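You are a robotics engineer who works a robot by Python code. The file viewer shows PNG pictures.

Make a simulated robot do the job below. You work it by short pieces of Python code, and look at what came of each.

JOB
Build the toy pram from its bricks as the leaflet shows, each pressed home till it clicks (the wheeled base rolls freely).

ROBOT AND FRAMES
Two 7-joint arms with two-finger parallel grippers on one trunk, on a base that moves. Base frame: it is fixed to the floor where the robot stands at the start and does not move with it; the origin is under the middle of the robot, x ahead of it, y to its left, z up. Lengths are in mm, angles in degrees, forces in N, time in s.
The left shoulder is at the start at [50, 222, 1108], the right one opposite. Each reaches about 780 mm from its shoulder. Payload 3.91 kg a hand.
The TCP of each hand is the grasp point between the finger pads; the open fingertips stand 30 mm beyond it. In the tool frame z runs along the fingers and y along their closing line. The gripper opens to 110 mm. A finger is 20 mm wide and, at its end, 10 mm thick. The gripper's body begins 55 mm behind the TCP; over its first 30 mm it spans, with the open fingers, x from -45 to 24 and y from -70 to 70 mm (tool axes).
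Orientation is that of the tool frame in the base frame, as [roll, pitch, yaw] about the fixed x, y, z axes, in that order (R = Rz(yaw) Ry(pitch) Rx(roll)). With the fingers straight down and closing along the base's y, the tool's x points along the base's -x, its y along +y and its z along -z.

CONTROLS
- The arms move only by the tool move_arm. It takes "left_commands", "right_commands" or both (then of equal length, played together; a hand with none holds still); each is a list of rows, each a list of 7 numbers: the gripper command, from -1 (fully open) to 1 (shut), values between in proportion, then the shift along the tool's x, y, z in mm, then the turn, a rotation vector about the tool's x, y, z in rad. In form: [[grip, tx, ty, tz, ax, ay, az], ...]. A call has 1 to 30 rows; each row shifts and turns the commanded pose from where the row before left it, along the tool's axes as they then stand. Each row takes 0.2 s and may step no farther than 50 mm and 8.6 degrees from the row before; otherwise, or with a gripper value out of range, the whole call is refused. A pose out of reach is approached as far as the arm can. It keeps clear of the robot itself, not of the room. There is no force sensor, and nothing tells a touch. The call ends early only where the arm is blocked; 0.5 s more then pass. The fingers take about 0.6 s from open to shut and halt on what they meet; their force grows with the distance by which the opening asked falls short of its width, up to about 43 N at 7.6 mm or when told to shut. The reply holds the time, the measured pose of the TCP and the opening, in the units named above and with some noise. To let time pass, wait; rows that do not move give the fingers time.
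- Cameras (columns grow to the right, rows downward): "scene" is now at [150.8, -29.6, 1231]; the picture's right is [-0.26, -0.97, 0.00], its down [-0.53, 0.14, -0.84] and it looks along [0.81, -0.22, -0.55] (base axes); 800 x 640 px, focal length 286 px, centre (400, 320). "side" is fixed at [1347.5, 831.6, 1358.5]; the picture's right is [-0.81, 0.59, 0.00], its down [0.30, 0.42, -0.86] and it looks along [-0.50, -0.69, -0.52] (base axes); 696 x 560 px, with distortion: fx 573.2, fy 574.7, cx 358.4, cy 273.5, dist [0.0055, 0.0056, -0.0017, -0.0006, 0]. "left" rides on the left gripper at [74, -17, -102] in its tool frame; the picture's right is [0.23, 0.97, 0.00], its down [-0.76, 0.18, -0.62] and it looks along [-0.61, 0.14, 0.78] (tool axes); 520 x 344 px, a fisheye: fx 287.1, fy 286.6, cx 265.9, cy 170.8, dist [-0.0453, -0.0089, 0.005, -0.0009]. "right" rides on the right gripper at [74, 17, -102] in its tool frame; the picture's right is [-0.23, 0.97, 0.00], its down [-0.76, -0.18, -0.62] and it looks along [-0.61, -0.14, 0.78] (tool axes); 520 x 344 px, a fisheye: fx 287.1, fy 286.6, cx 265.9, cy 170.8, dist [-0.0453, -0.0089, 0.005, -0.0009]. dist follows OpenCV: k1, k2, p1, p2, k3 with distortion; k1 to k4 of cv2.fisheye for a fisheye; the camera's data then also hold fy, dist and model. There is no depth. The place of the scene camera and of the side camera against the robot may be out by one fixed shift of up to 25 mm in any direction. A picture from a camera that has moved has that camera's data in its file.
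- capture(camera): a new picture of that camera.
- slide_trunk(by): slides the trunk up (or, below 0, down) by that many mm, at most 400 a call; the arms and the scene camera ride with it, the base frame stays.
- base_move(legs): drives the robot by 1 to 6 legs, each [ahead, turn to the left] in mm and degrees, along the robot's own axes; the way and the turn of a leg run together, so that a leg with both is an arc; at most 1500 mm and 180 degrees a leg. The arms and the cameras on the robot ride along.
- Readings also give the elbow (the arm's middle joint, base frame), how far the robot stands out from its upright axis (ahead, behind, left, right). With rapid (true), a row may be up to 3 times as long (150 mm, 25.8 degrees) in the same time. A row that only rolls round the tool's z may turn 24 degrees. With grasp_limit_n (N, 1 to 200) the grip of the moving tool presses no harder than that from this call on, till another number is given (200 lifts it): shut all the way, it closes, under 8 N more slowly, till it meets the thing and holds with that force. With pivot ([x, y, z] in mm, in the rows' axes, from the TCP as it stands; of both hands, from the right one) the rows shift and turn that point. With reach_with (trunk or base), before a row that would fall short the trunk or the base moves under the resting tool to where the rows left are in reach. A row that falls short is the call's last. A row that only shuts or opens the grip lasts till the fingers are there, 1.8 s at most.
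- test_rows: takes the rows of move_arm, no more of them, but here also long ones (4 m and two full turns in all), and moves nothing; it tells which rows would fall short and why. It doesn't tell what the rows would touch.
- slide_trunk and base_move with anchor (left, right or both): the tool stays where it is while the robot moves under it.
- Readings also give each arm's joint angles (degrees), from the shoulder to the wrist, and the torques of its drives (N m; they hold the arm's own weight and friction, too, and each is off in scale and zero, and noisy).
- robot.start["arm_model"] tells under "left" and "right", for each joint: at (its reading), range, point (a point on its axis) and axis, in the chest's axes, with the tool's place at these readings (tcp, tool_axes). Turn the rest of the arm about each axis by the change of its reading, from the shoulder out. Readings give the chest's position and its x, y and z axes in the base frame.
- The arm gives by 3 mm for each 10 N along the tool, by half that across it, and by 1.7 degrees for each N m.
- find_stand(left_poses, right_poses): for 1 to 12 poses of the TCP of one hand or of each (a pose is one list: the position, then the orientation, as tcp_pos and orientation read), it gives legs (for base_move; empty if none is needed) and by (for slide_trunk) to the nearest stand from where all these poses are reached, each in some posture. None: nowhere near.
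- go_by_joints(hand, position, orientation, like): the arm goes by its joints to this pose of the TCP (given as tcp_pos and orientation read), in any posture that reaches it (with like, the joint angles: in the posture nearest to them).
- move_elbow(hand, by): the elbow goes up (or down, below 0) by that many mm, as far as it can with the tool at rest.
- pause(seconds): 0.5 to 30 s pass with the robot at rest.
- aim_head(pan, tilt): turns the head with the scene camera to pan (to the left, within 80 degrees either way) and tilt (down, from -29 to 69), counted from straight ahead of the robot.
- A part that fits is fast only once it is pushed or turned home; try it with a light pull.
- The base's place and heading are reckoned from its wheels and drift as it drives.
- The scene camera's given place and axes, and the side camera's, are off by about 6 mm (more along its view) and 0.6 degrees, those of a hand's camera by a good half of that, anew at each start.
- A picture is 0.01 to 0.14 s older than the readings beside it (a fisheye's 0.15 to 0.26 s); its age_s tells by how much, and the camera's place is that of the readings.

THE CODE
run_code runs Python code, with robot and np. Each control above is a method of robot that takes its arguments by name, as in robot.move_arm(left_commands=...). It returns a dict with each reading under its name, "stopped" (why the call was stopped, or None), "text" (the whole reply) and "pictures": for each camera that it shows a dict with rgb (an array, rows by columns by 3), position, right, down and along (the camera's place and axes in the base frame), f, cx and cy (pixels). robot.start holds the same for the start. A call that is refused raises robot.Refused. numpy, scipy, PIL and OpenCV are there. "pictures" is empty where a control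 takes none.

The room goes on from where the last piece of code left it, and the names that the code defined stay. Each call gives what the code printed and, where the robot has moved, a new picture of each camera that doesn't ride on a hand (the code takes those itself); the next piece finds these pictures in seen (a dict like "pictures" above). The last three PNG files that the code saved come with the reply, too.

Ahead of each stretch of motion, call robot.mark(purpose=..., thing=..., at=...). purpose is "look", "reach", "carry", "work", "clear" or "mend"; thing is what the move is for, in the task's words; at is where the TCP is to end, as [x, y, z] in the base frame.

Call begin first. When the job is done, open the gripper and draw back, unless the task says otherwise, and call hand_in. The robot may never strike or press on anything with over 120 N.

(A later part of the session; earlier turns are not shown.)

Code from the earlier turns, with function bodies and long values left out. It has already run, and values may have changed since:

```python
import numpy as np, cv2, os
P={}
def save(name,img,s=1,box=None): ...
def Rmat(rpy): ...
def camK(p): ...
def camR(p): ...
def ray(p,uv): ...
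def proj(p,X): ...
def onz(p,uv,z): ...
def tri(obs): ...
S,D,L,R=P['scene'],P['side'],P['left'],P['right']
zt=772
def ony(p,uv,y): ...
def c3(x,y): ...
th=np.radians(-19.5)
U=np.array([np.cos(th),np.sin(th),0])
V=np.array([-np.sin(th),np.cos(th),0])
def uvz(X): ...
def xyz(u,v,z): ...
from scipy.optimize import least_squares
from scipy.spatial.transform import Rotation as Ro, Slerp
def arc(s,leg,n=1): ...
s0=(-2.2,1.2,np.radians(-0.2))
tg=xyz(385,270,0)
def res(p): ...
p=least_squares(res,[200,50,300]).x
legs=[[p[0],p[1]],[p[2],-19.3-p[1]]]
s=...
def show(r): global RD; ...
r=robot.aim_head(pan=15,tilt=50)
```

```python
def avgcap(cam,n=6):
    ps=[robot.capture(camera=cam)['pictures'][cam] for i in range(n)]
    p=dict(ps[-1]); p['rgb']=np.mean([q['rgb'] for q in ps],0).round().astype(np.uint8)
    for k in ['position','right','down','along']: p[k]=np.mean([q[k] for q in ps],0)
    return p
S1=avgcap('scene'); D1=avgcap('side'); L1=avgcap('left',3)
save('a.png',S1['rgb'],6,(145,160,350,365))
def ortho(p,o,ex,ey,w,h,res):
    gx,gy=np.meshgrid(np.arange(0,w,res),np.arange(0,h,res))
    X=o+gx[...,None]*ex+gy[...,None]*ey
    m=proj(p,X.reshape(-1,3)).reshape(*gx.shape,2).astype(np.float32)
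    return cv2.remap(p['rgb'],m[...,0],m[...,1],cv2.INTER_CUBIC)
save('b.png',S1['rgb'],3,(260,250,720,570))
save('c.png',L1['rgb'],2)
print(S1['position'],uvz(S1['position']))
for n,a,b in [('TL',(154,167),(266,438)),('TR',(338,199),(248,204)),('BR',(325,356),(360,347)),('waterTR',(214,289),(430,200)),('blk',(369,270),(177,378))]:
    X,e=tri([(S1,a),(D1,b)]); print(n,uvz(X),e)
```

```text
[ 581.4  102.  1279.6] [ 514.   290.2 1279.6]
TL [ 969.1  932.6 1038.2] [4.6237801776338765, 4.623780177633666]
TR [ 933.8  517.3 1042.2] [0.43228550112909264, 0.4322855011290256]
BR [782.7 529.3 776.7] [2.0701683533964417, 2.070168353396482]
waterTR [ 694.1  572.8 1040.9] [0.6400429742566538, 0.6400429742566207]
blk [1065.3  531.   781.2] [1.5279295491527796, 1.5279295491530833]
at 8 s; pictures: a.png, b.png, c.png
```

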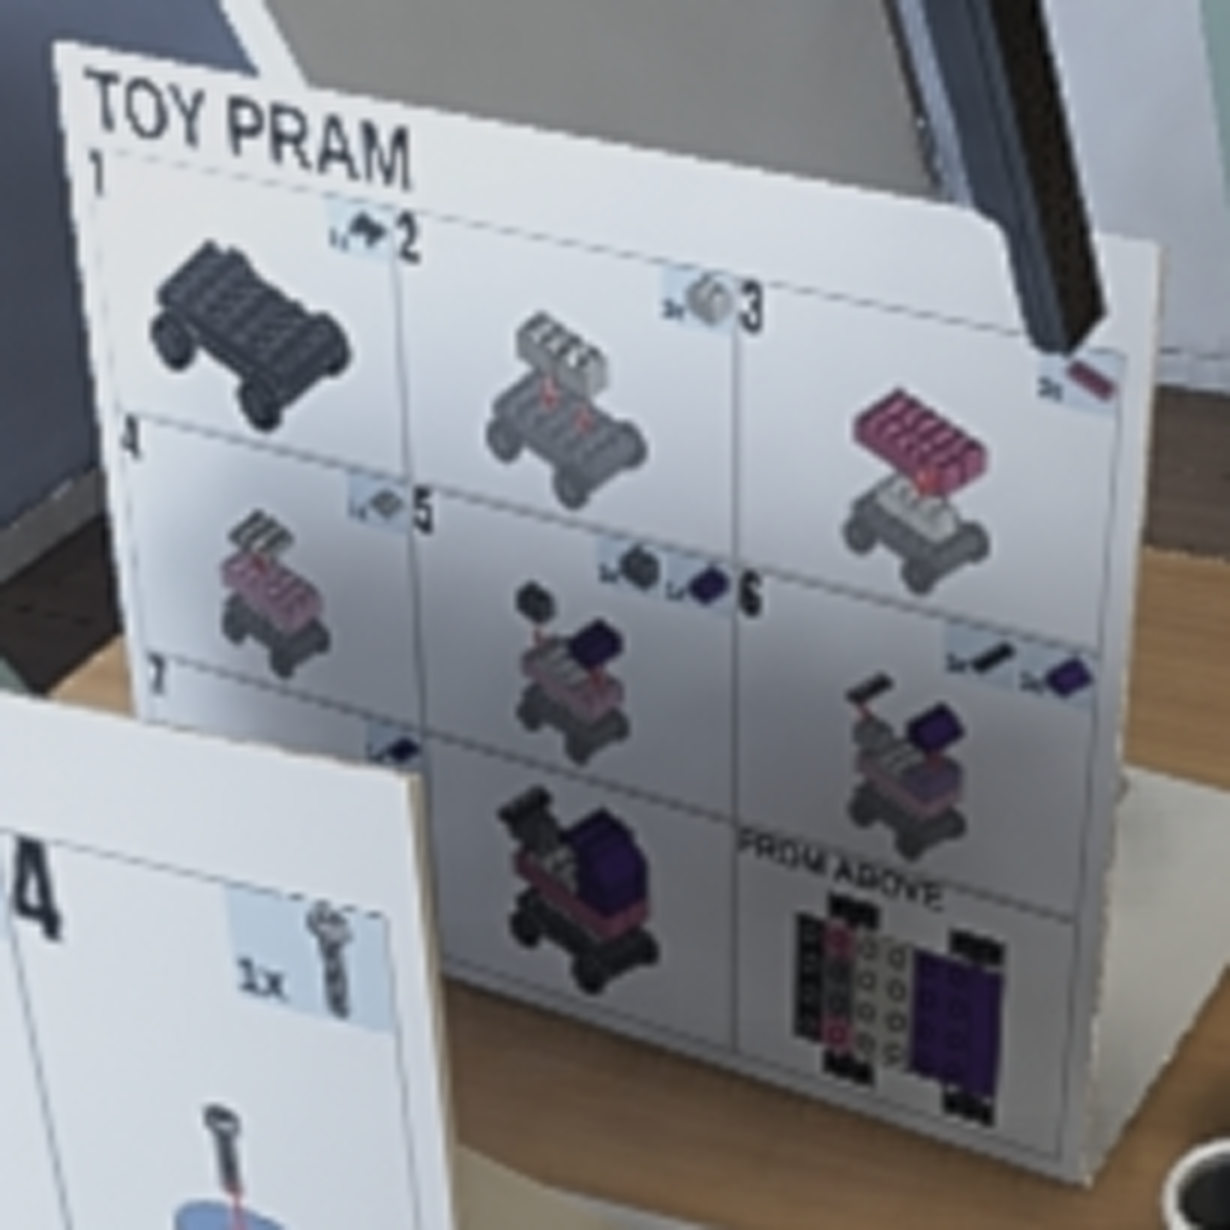

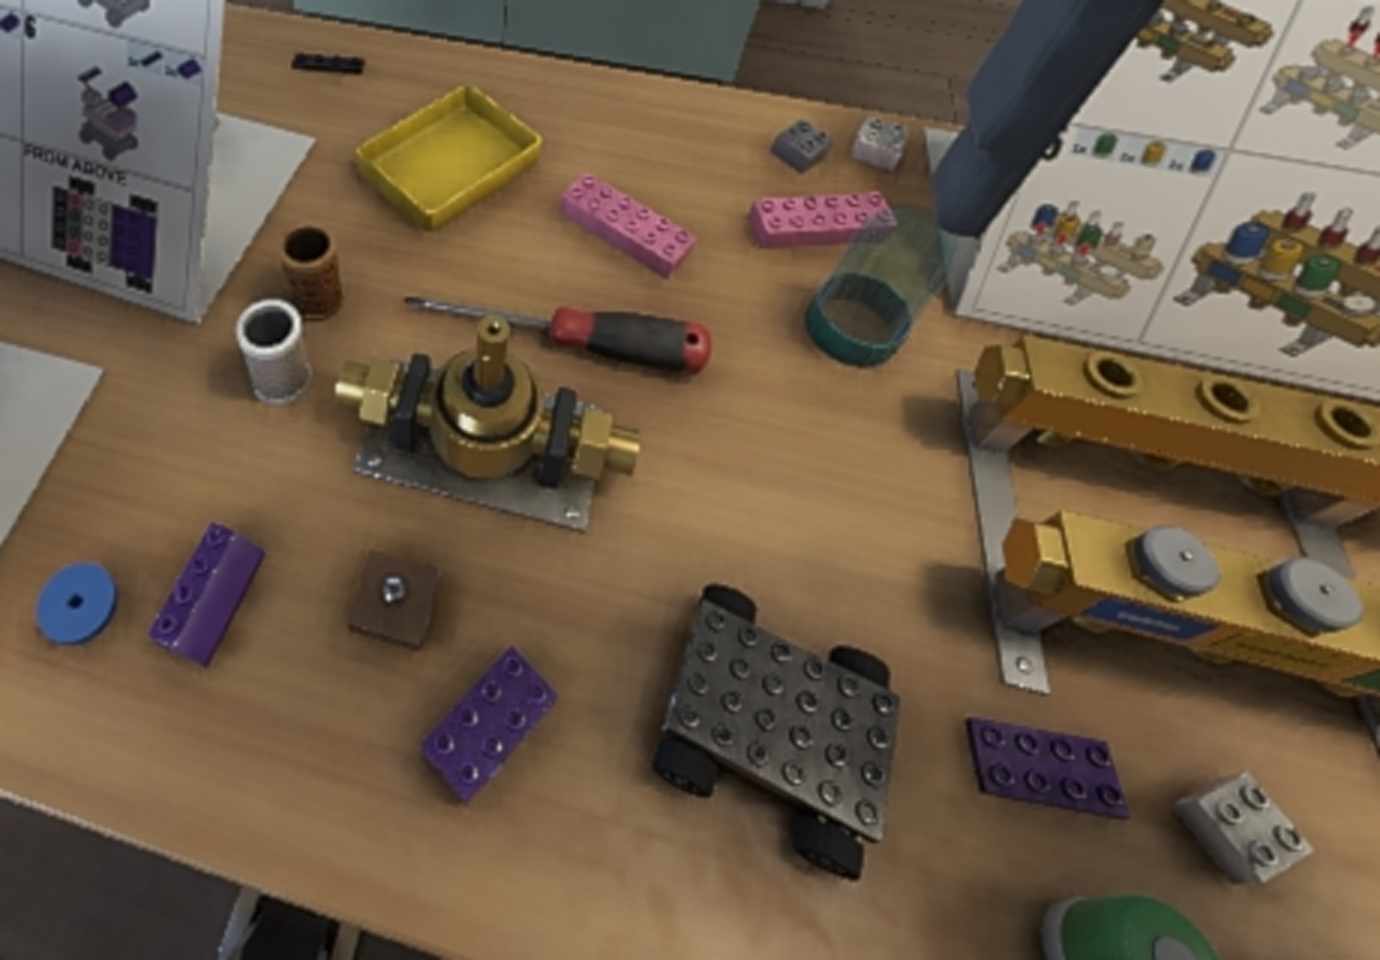

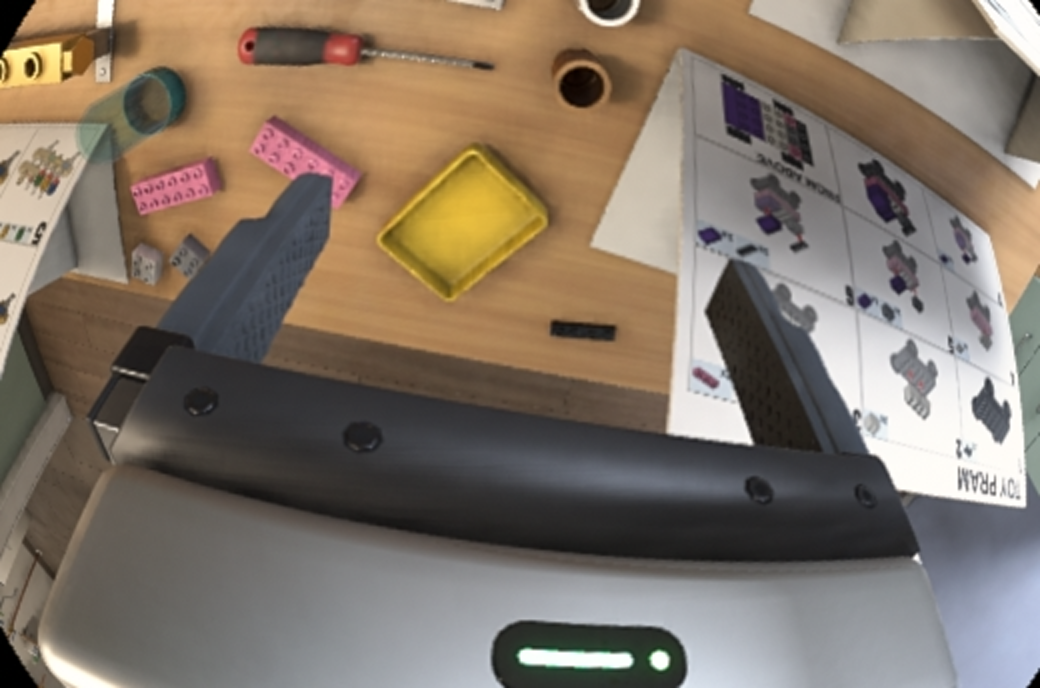

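```python
AM=robot.start['arm_model']
def rotv(v): return Ro.from_rotvec(v).as_matrix()
def fk(h,q,full=False):
    m=AM[h]; Rr=np.eye(3); t=np.zeros(3); pts=[]; axs=[]
    for i in range(7):
        p=np.array(m['point'][i]); a=np.array(m['axis'][i]); a=a/np.linalg.norm(a)
        pts.append(Rr@p+t); axs.append(Rr@a)
        Ri=rotv(a*np.radians(q[i]-m['at'][i]))
        t=Rr@(p-Ri@p)+t; Rr=Rr@Ri
    P_=Rr@np.array(m['tcp'])+t; R_=Rr@np.array(m['tool_axes']).T
    return (P_,R_,np.array(pts),np.array(axs)) if full else (P_,R_)
def chest(r=None):
    r=r or RD; return np.array(r['chest position']),np.array(r['chest axes']).T if False else np.array(r['chest axes']).T
RD=r
C0=np.array(RD['chest position']); CA=np.array(RD['chest axes'])
for h in ['left','right']:
    p_,R_=fk(h,RD[h+'_joint angles']); print(C0+CA.T@p_, RD[h+'_tcp_pos'])
def toolR(yaw=0,tilt=0,az=None,side=0):
    # yaw: turn about vertical from table-square default; tilt: fingers lean toward tool -x (away from camera)
    return rotv([0,0,np.radians(yaw-19.5)])@rotv([0,-np.radians(tilt),0])@rotv([np.radians(side),0,0])@np.diag([-1.,1,-1])
HC={}
for h,p,rr in [('left',P['left'],robot.start),('right',P['right'],robot.start)]:
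    Rt=Rmat(rr[h+'_orientation']); HC[h]=(Rt.T@(p['position']-rr[h+'_tcp_pos']),Rt.T@camR(p)); print(HC[h][0],np.round(HC[h][1].T*1000))
def handcam(h,pos,Rt):
    p=dict(P[h]); p['position']=pos+Rt@HC[h][0]; M=Rt@HC[h][1]; p['right'],p['down'],p['along']=M.T; return p
LT=xyz(970,932,1040); RT=xyz(933.8,517.3,1041); RB=xyz(782.7,529.3,776.7)
lex=(RT-LT)/np.linalg.norm(RT-LT); ley=(RB-RT); ley-=lex*(ley@lex); ley/=np.linalg.norm(ley); ln=np.cross(ley,lex); print(uvz(ln)*100)
def preview(h,pos,Rt):
    p=handcam(h,pos,Rt); img=L1['rgb'].copy()
    for i in range(3):
        for j in range(3):
            c=proj(p,LT+lex*(75+135*i)+ley*(75+90*j))[0]; cv2.putText(img,str(j*3+i+1),(int(c[0])-4,int(c[1])+4),0,0.6,(255,0,0),2)
    for i in range(4):
        cv2.polylines(img,[proj(p,[LT+lex*(8+135*i)+ley*t for t in np.linspace(30,300,20)]).astype(np.int32)],False,(0,255,0))
        cv2.polylines(img,[proj(p,[LT+lex*t+ley*(30+90*i) for t in np.linspace(8,413,20)]).astype(np.int32)],False,(0,255,0))
    print('cam',uvz(p['position']),'tip clearance',[round((pos+Rt@[x,y,30]-LT)@ln) for x in(-10,10) for y in (-65,65)])
    return img
a=preview('left',xyz(845,690,1003),toolR(-10,17)); b=preview('left',xyz(855,690,1030),toolR(-10,26))
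save('a.png',np.vstack([a,b]),1.5)
```

```text
[ 918.6  121.  1133.6] [918.2, 120.4, 1134.2]
[ 702.5 -104.6 1156.2] [702.2, -104.9, 1156.3]
[  74.3  -16.5 -102.8] [[ 226.  974.    1.]
 [-762.  178. -622.]
 [-606.  140.  783.]]
[  74.5   17.  -101.4] [[-227.  974.   -0.]
 [-762. -178. -623.]
 [-607. -141.  782.]]
[-86.4   7.7  49.7]
cam [ 742.6  691.3 1079.6] tip clearance [47, 38, 61, 51]
cam [ 742.   693.1 1089.8] tip clearance [50, 41, 62, 52]
at 8 s; pictures: a.png
```

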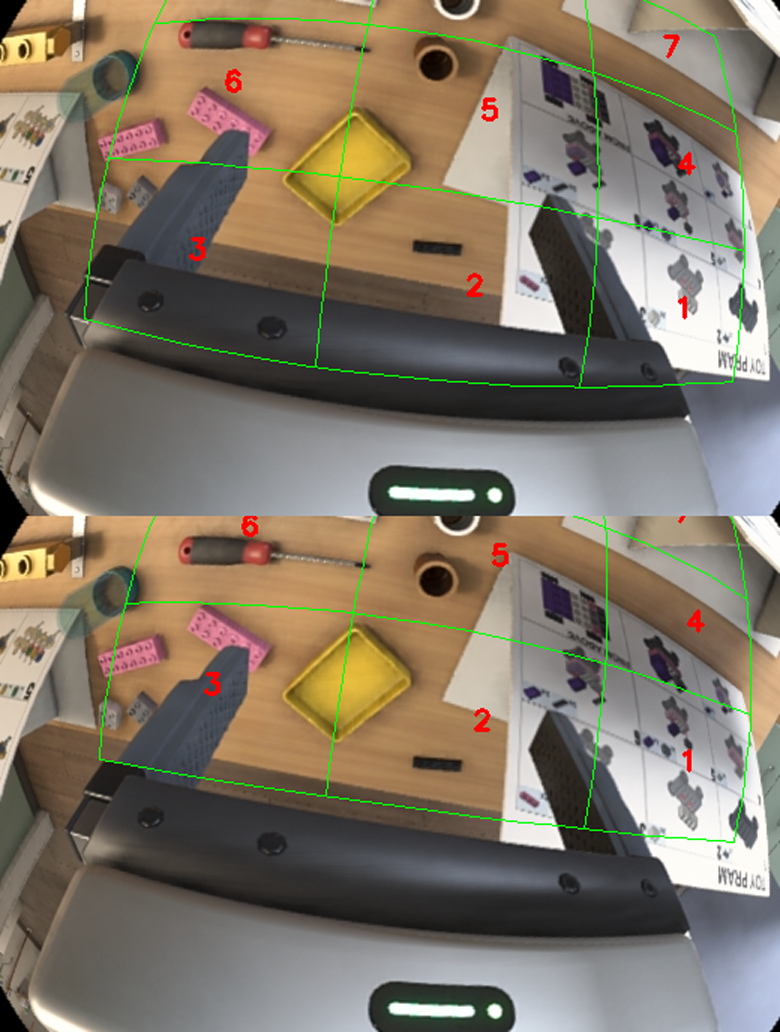

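```python
print(robot.capture(camera='left').keys())
def pose(h,r=None):
    r=r or RD; return np.array(r[h+'_tcp_pos']),Rmat(r[h+'_orientation'])
CMD={h:pose(h) for h in ['left','right']}; GR={'left':-1.,'right':-1.}
def gw(w): return float(np.clip(1-2*w/110.,-1,1))
def path(h,wps,v=42.,w=7.5,blend=30.,start=None,g0=None,ease=True):
    """wps: list of (pos,R,grip or None). Returns list of absolute (pos,R,grip), one per row, with rounded corners."""
    p0,R0=start or CMD[h]; g=GR[h] if g0 is None else g0
    ps=[np.array(p0,float)];Rs=[R0];gs=[g]
    for wp in wps:
        ps.append(np.array(wp[0],float));Rs.append(wp[1] if wp[1] is not None else Rs[-1]);gs.append(wp[2] if len(wp)>2 and wp[2] is not None else gs[-1])
    ps=np.array(ps); rs=Ro.from_matrix(np.array(Rs))
    seg=[max(np.linalg.norm(ps[i+1]-ps[i])/v,np.degrees((rs[i].inv()*rs[i+1]).magnitude())/w,1e-3) for i in range(len(wps))]
    T=np.r_[0,np.cumsum(seg)]; sl=Slerp(T,rs)
    lin=lambda t:np.stack([np.interp(t,T,ps[:,k]) for k in range(3)],-1)
    tot=T[-1]; ramp=min(1.5,tot) if ease else 0
    n=max(1,int(np.ceil(tot+ramp))); tt=np.arange(1,n+1)/n
    if ease and n>2:
        a=min(0.5,1.5/n); vm=1/(1-a)
        s=np.where(tt<a,vm*tt**2/(2*a),np.where(tt>1-a,1-vm*(1-tt)**2/(2*a),vm*(tt-a/2)))
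    else: s=tt
    out=[]
    for t in s*tot:
        b=min(blend/v,t,tot-t)
        p=lin(np.linspace(t-b,t+b,9)).mean(0)
        out.append((p,sl(min(t,tot)).as_matrix(),float(np.interp(t,T,gs))))
    return out
def torows(h,ab,start=None):
    p,Rr=start or CMD[h]; rows=[]
    for q,Q,g in ab:
        rows.append([float(g)]+[float(x) for x in Rr.T@(q-p)]+[float(x) for x in Ro.from_matrix(Rr.T@Q).as_rotvec()]); p,Rr=q,Q
    return rows
def test(h,wps,start=None):
    ab=[(np.array(w_[0],float),w_[1],0.) for w_ in wps]
    r=robot.test_rows(**{h+'_commands':torows(h,ab,start)}); print(r['text']); return r
def run(left=None,right=None,quiet=False,**kw):
    global RD
    A={h:list(a) for h,a in (('left',left),('right',right)) if a}
    n=max(len(a) for a in A.values())
    for a in A.values(): a+= [a[-1]]*(n-len(a))
    for i in range(0,n,30):
        r=robot.move_arm(**{h+'_commands':torows(h,a[i:i+30]) for h,a in A.items()},**kw); RD=r
        for h,a in A.items(): q=a[i:i+30][-1]; CMD[h]=(q[0],q[1]); GR[h]=q[2]
        if r['stopped']: print('STOPPED',r['text']); break
    for h in A:
        p,Rr=pose(h)
        print(h,'t',r['time_s'],'uvz',uvz(p),'err',uvz(p-CMD[h][0]),'rot err',np.degrees(uvz(Ro.from_matrix(Rr@CMD[h][1].T).as_rotvec())),'w',r[h+'_grip_width'],'q',r[h+'_joint angles'],'elbow',uvz(r[h+'_elbow']))
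    return r
def mark(purpose,thing,at): robot.mark(purpose=purpose,thing=thing,at=[float(a) for a in at])
A_=(xyz(848,680,1012),toolR(-10,16)); B_=(xyz(829,690,975),toolR(-10,2))
save('a.png',np.vstack([preview('left',*A_),preview('left',*B_)]),1.5)
test('left',[(xyz(830,560,1085),toolR(-5,9)),A_,B_])
```

```text
dict_keys(['stopped', 'text', 'taken', 'pictures'])
cam [ 746.9  681.  1090.3] tip clearance [49, 39, 62, 53]
cam [ 749.5  687.2 1075.1] tip clearance [52, 42, 68, 59]
every row is in reach
at 8 s; pictures: scene, side, a.png
```

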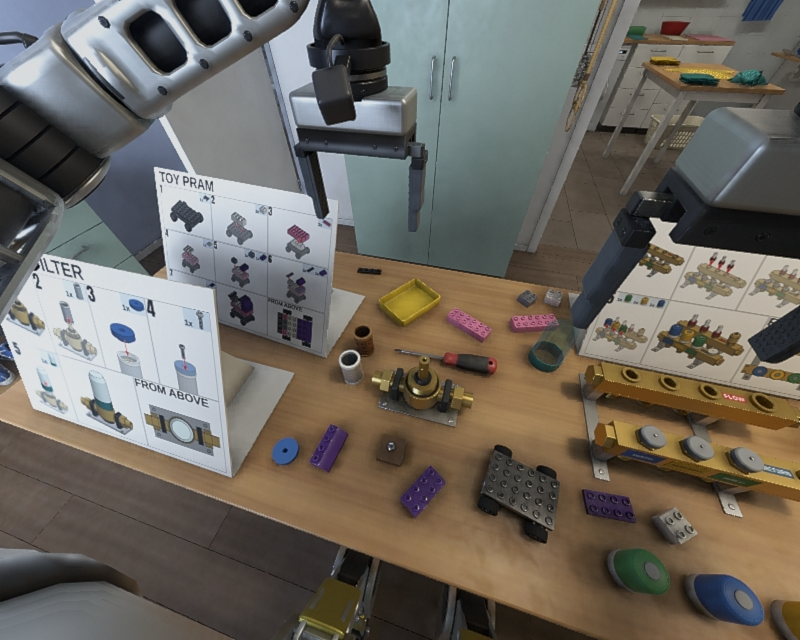

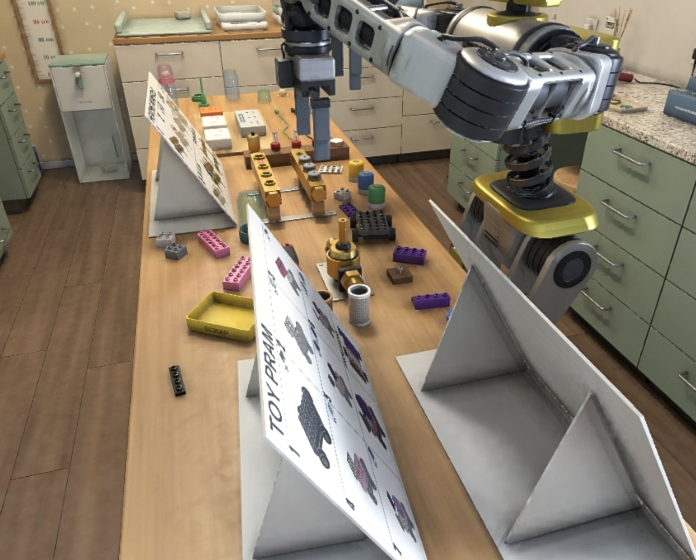

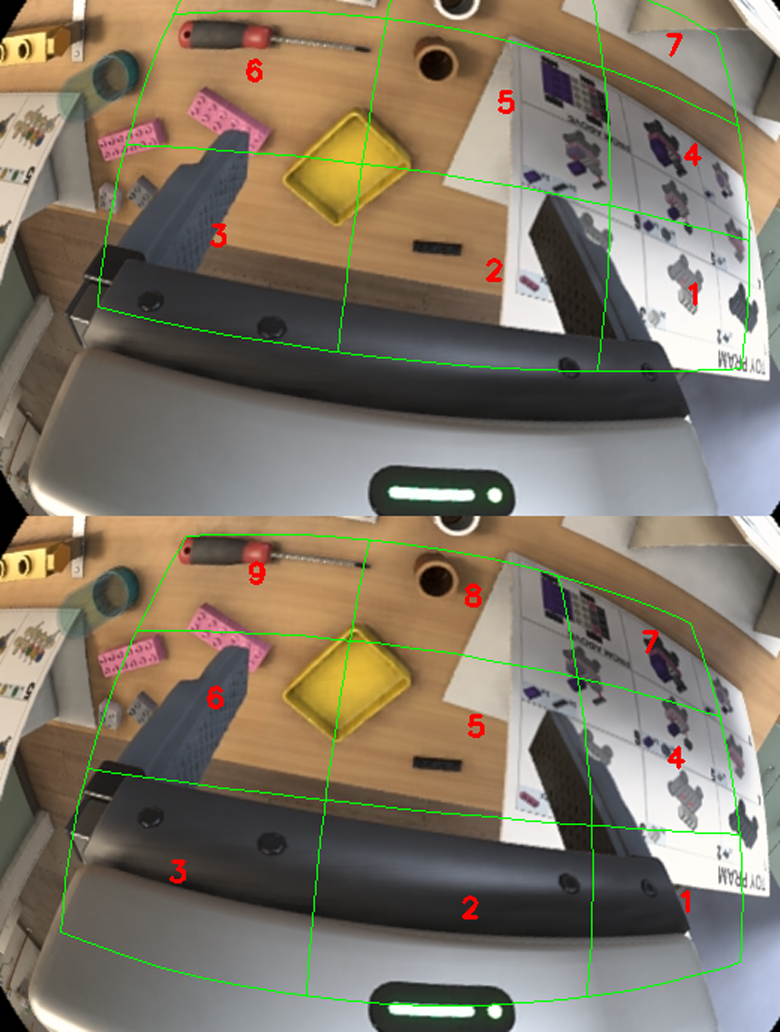

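```python
mark('look','the toy pram leaflet',B_[0])
run(left=path('left',[(xyz(830,560,1085),toolR(-5,9)),A_]))
LA=avgcap('left',6)
def leaf(p,res=0.3): return ortho(p,LT,lex,ley,420,306,res)
save('a.png',leaf(LA)); save('b.png',LA['rgb'][::-1,::-1].copy(),2.5)
```

```text
left t 10.4 uvz [ 850.   683.2 1010.4] err [ 2.   3.2 -1.6] rot err [-0.3  0.1 -0.3] w 110.2 q [81.8, 74.9, -79.2, 95.4, 85.8, -77.2, 9.5] elbow [ 521.1  771.9 1178.3]
at 10 s; pictures: scene, side, a.png, b.png
```

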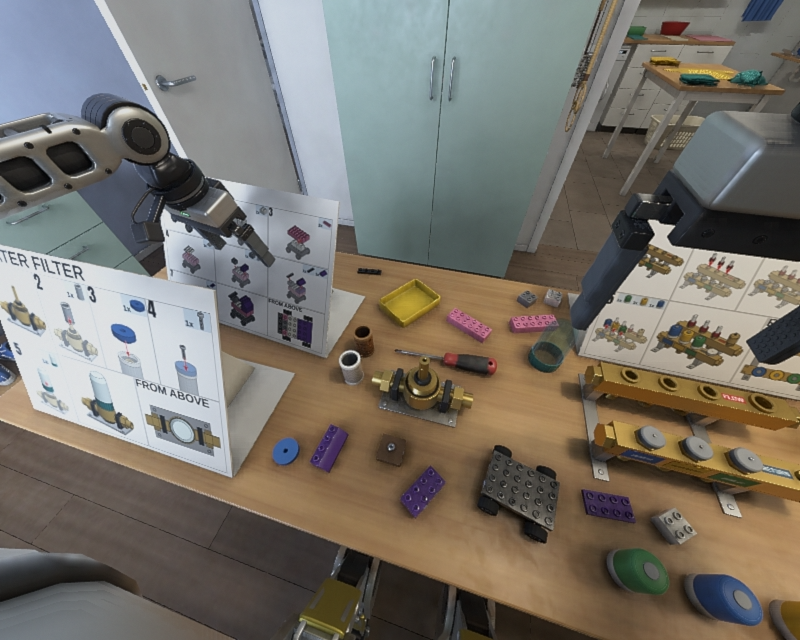

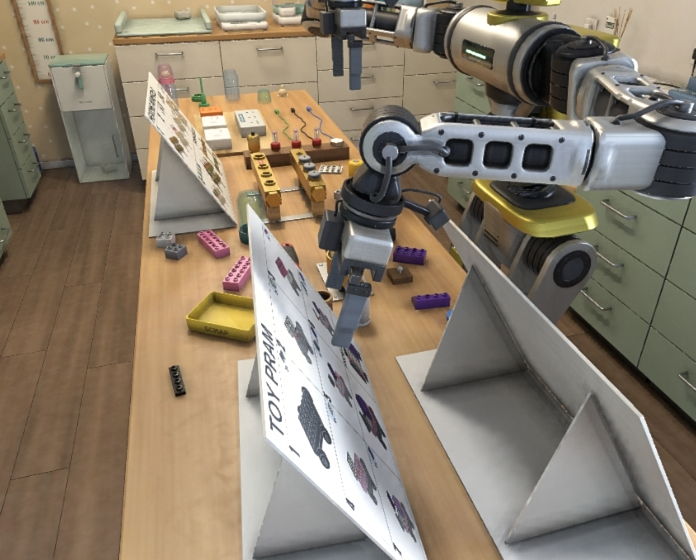

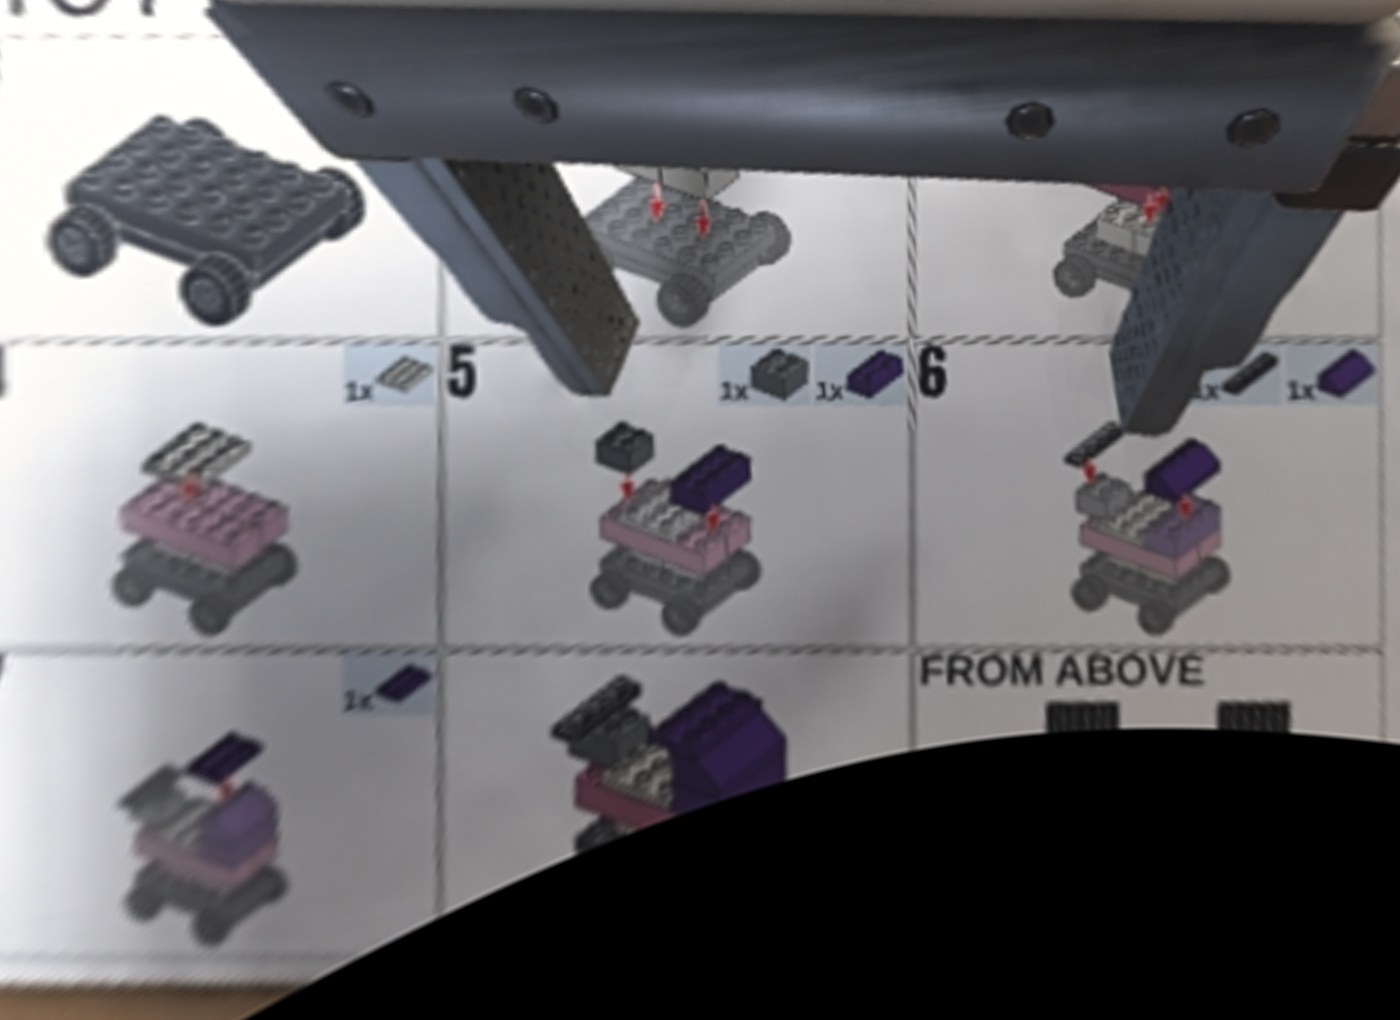

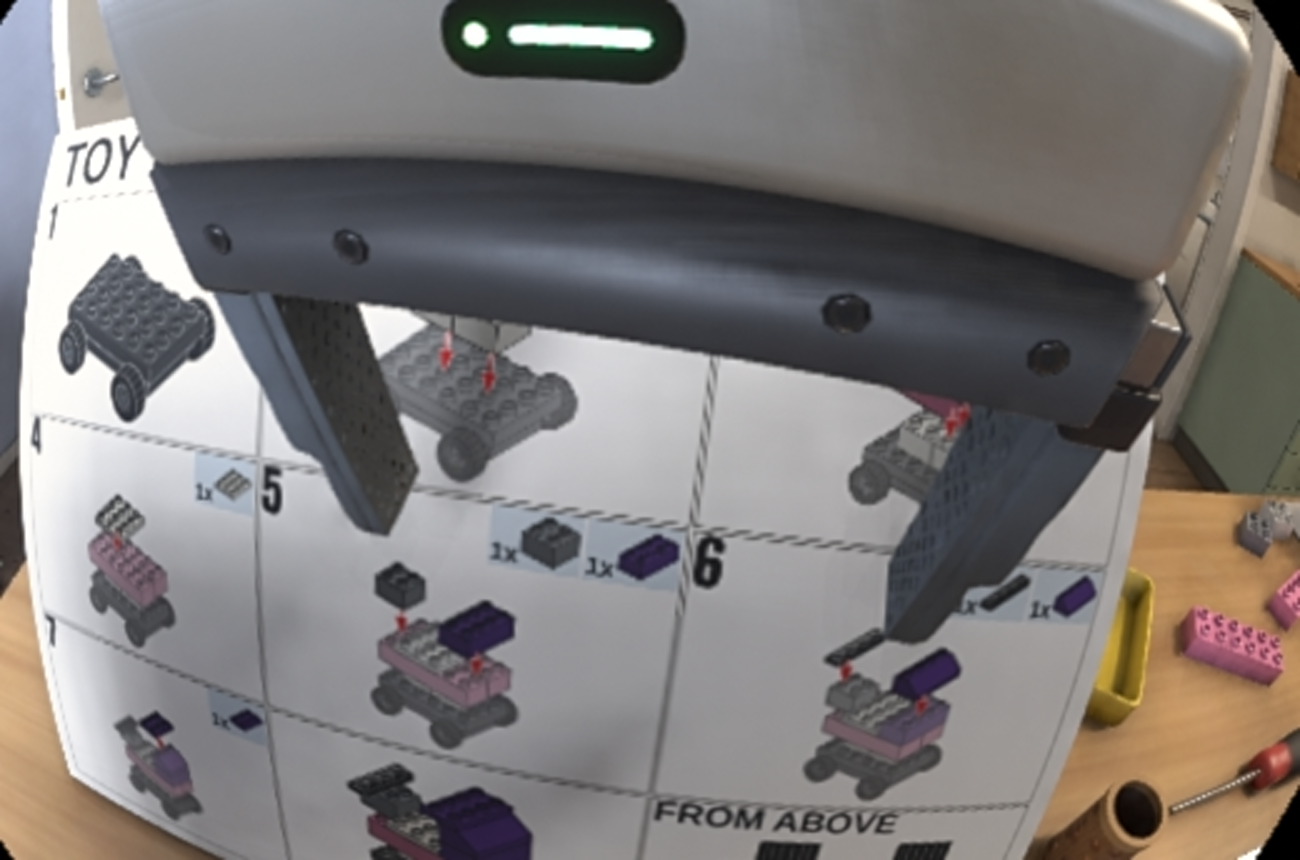

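```python
def panel(p,x0,y0,w,h,res,gain=True):
    im=ortho(p,LT+lex*x0+ley*y0,lex,ley,w,h,res).astype(np.float32)
    im=im+1.2*(im-cv2.GaussianBlur(im,(0,0),0.7/res))
    im=np.clip(im/np.percentile(im,90),0,1)**0.65*255
    return im.astype(np.uint8)
a=np.hstack([panel(LA,25,120,72,75,0.15),panel(LA,167,120,72,75,0.15),panel(LA,308,120,72,75,0.15)])
b=np.hstack([panel(LA,25,212,72,75,0.15),panel(LA,165,195,72,75,0.15),panel(LA,167,35,72,75,0.15)])
save('a.png',np.vstack([a,b]))
S2=avgcap('scene',8)
save('b.png',np.hstack([leaf(S1,0.5)[:,280:],leaf(L1,0.5)[:,280:]]),1.3)
save('c.png',leaf(D1,0.35))
```

```text
at 10 s; pictures: a.png, b.png, c.png
```

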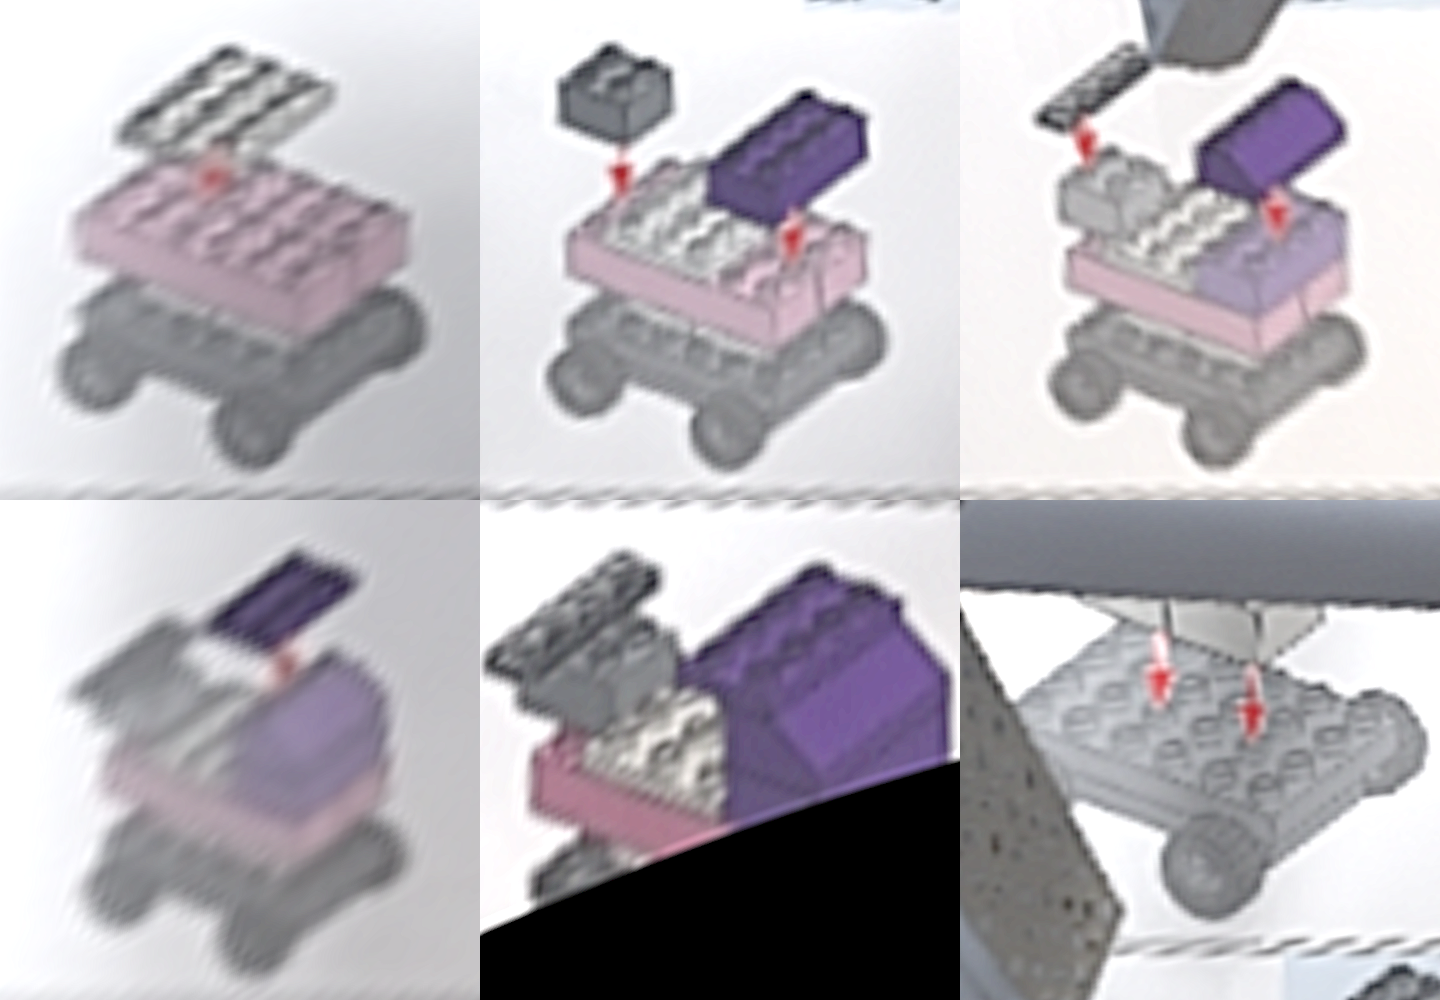

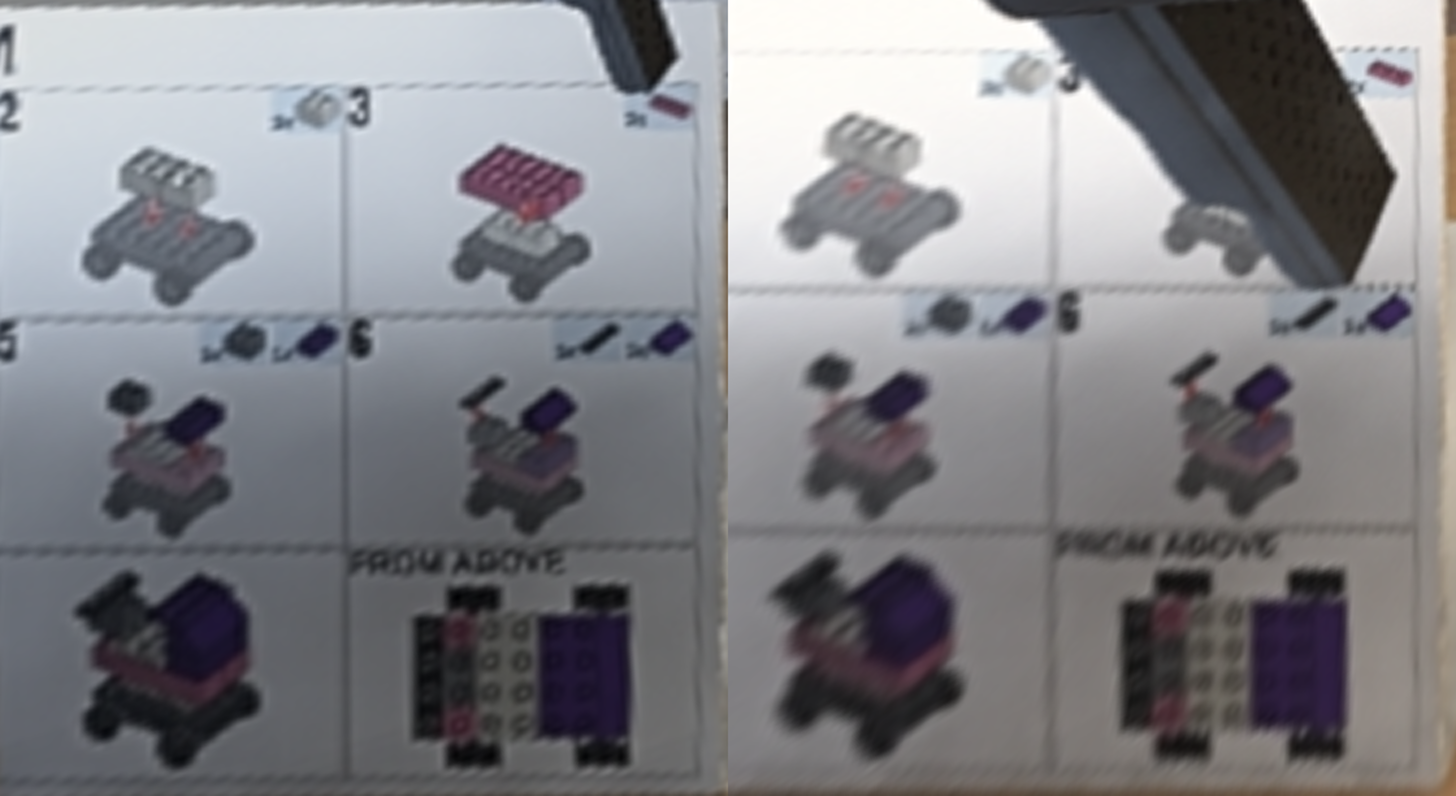

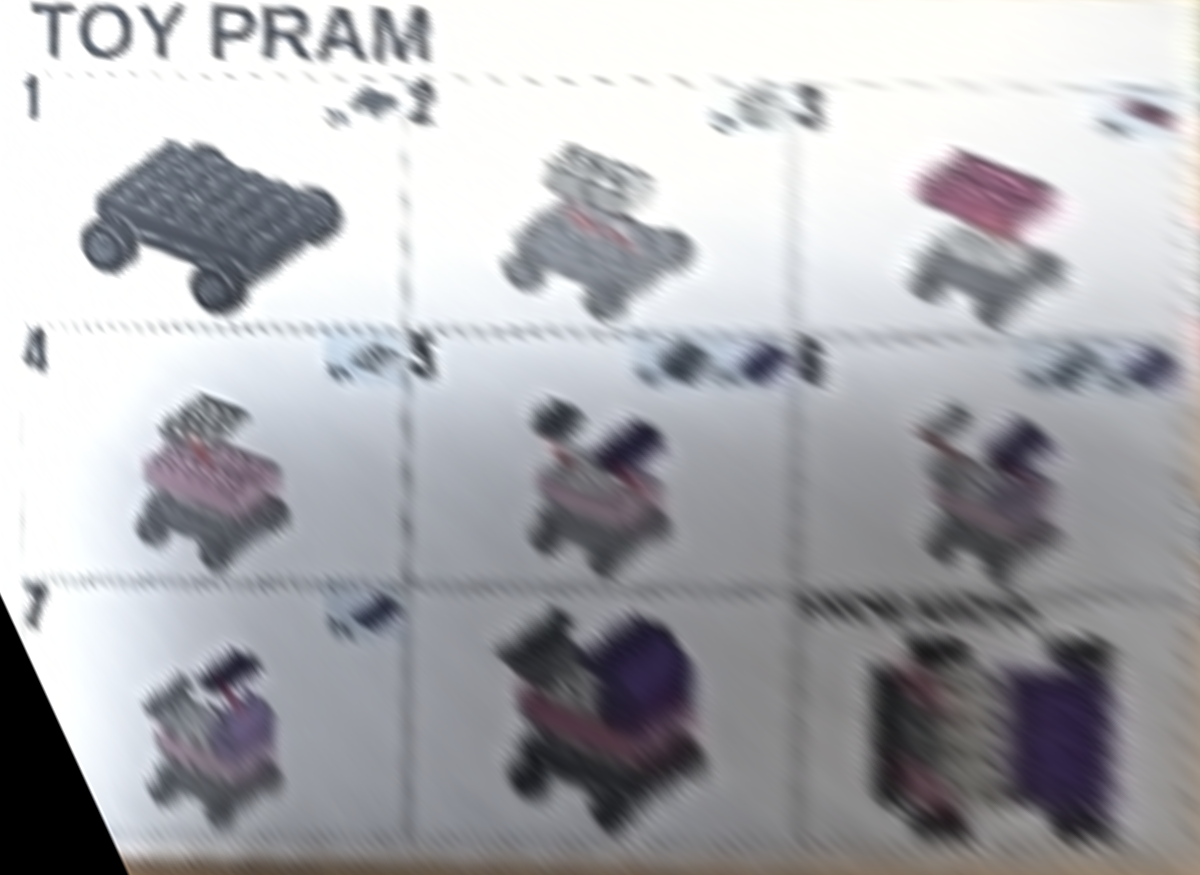

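```python
R1=avgcap('right',4)
def tmap(p,z,u0,u1,v0,v1,res,grid=50):
    im=ortho(p,xyz(u1,v1,z),-V,-U,v1-v0,u1-u0,res).copy()
    if grid:
        for u in np.arange(np.ceil(u0/grid)*grid,u1,grid):
            y=int((u1-u)/res); im[y:y+1,::4]=(0,255,255); cv2.putText(im,str(int(u)),(2,y-2),0,0.45,(255,255,0),1)
        for v in np.arange(np.ceil(v0/grid)*grid,v1,grid):
            x=int((v1-v)/res); im[::4,x:x+1]=(0,255,255); cv2.putText(im,str(int(v)),(x+2,12),0,0.45,(255,255,0),1)
    return im
save('a.png',tmap(S2,772,480,1160,-330,680,0.7))
save('b.png',R1['rgb'][::-1,::-1].copy(),2.5)
save('c.png',tmap(D1,772,480,1160,-330,680,0.7))
```

```text
at 10 s; pictures: a.png, b.png, c.png
```

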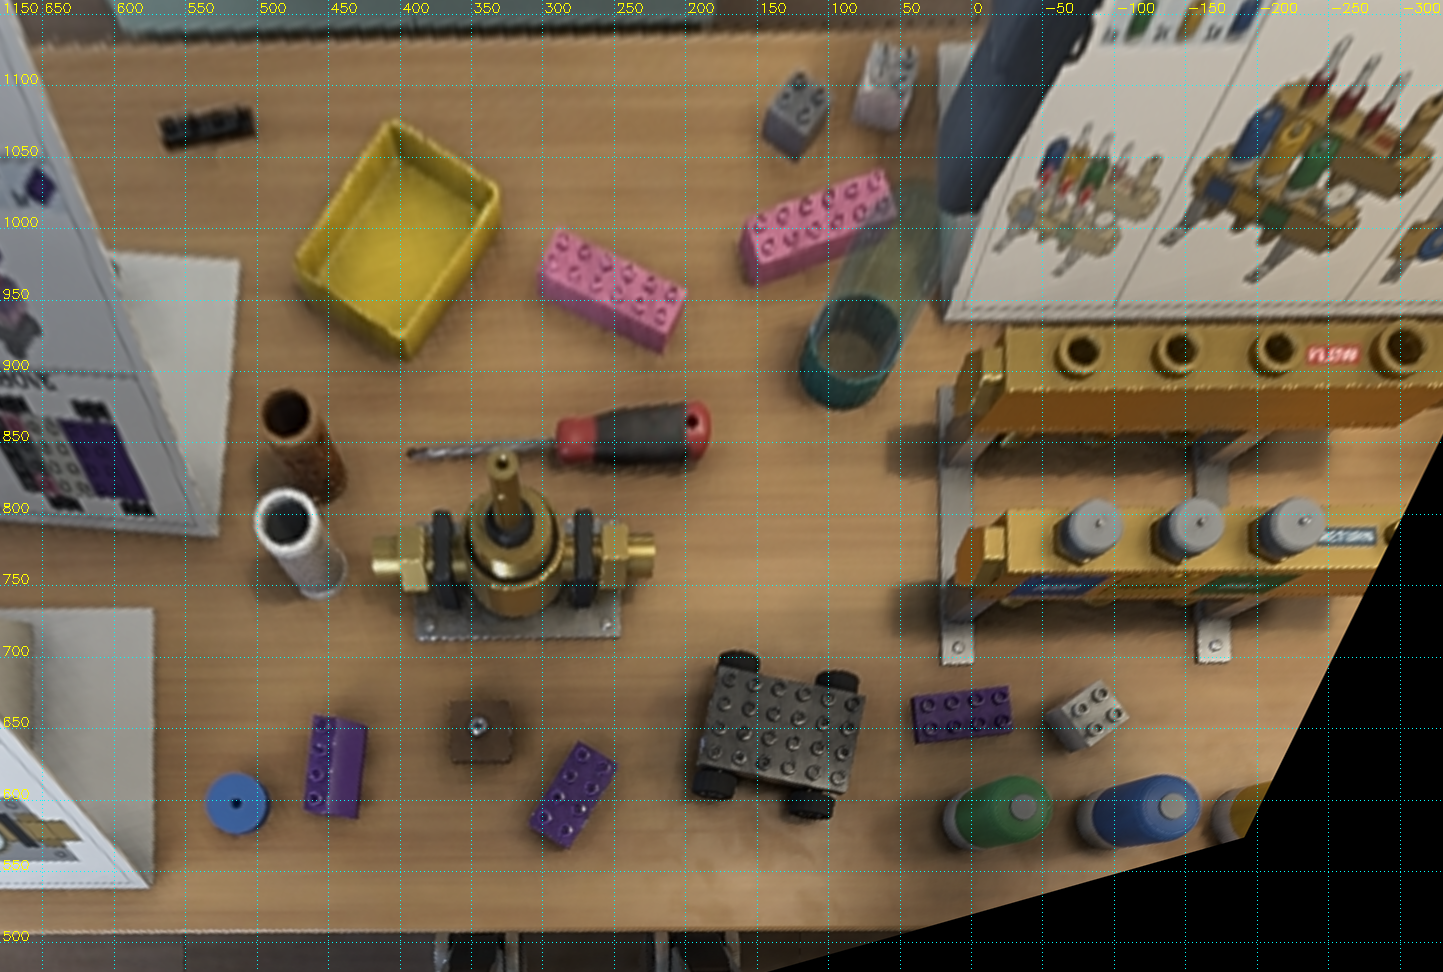

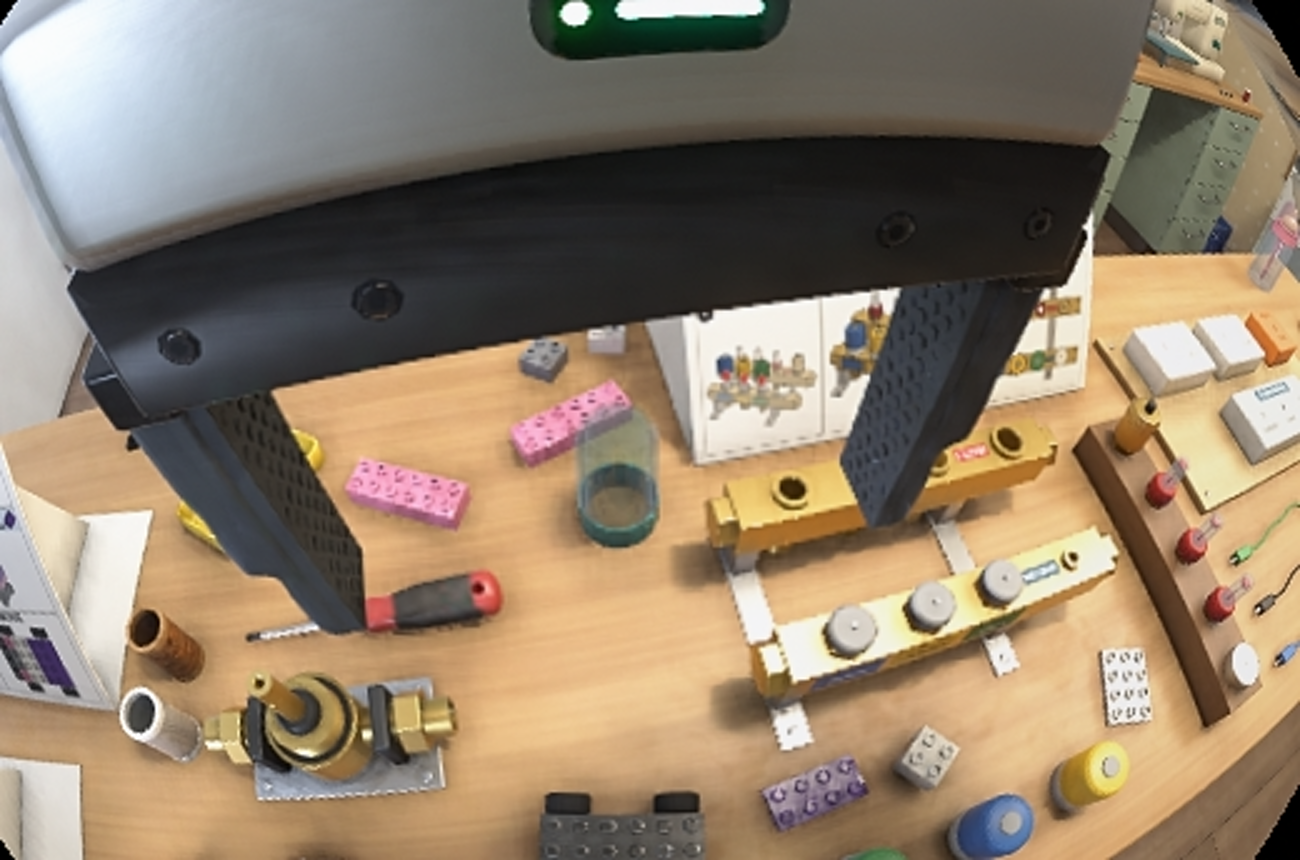

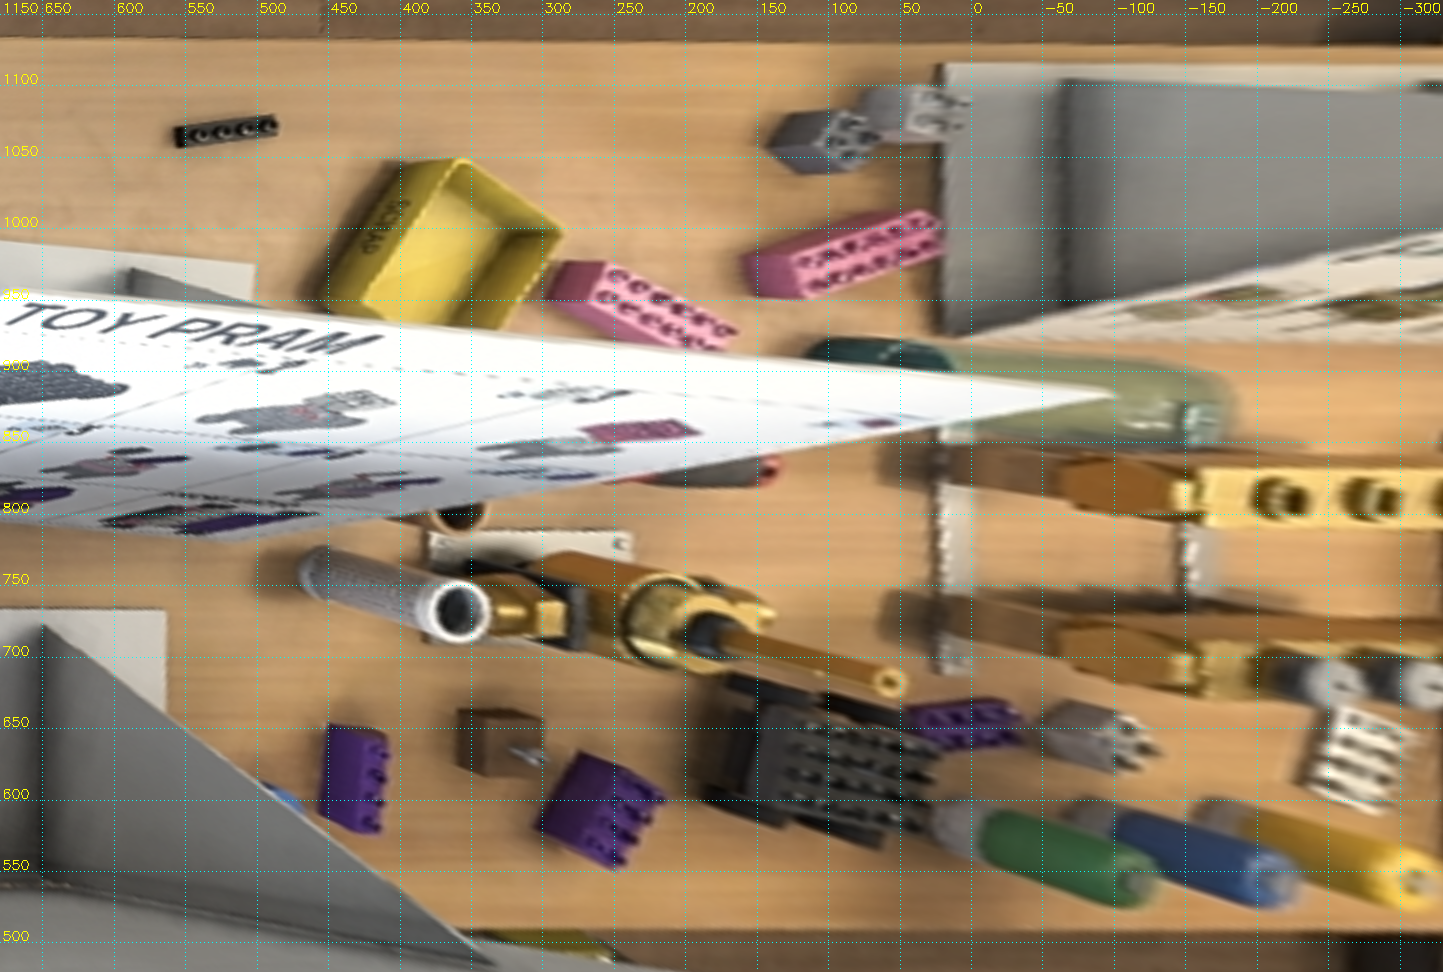

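```python
save('a.png',np.vstack([tmap(R1,772,600,1160,-150,560,0.7)[:,:], ]))
save('b.png',tmap(L1,772,740,1160,-50,660,0.7))
save('c.png',D1['rgb'],4,(430,100,640,360))
```

```text
at 10 s; pictures: a.png, b.png, c.png
```

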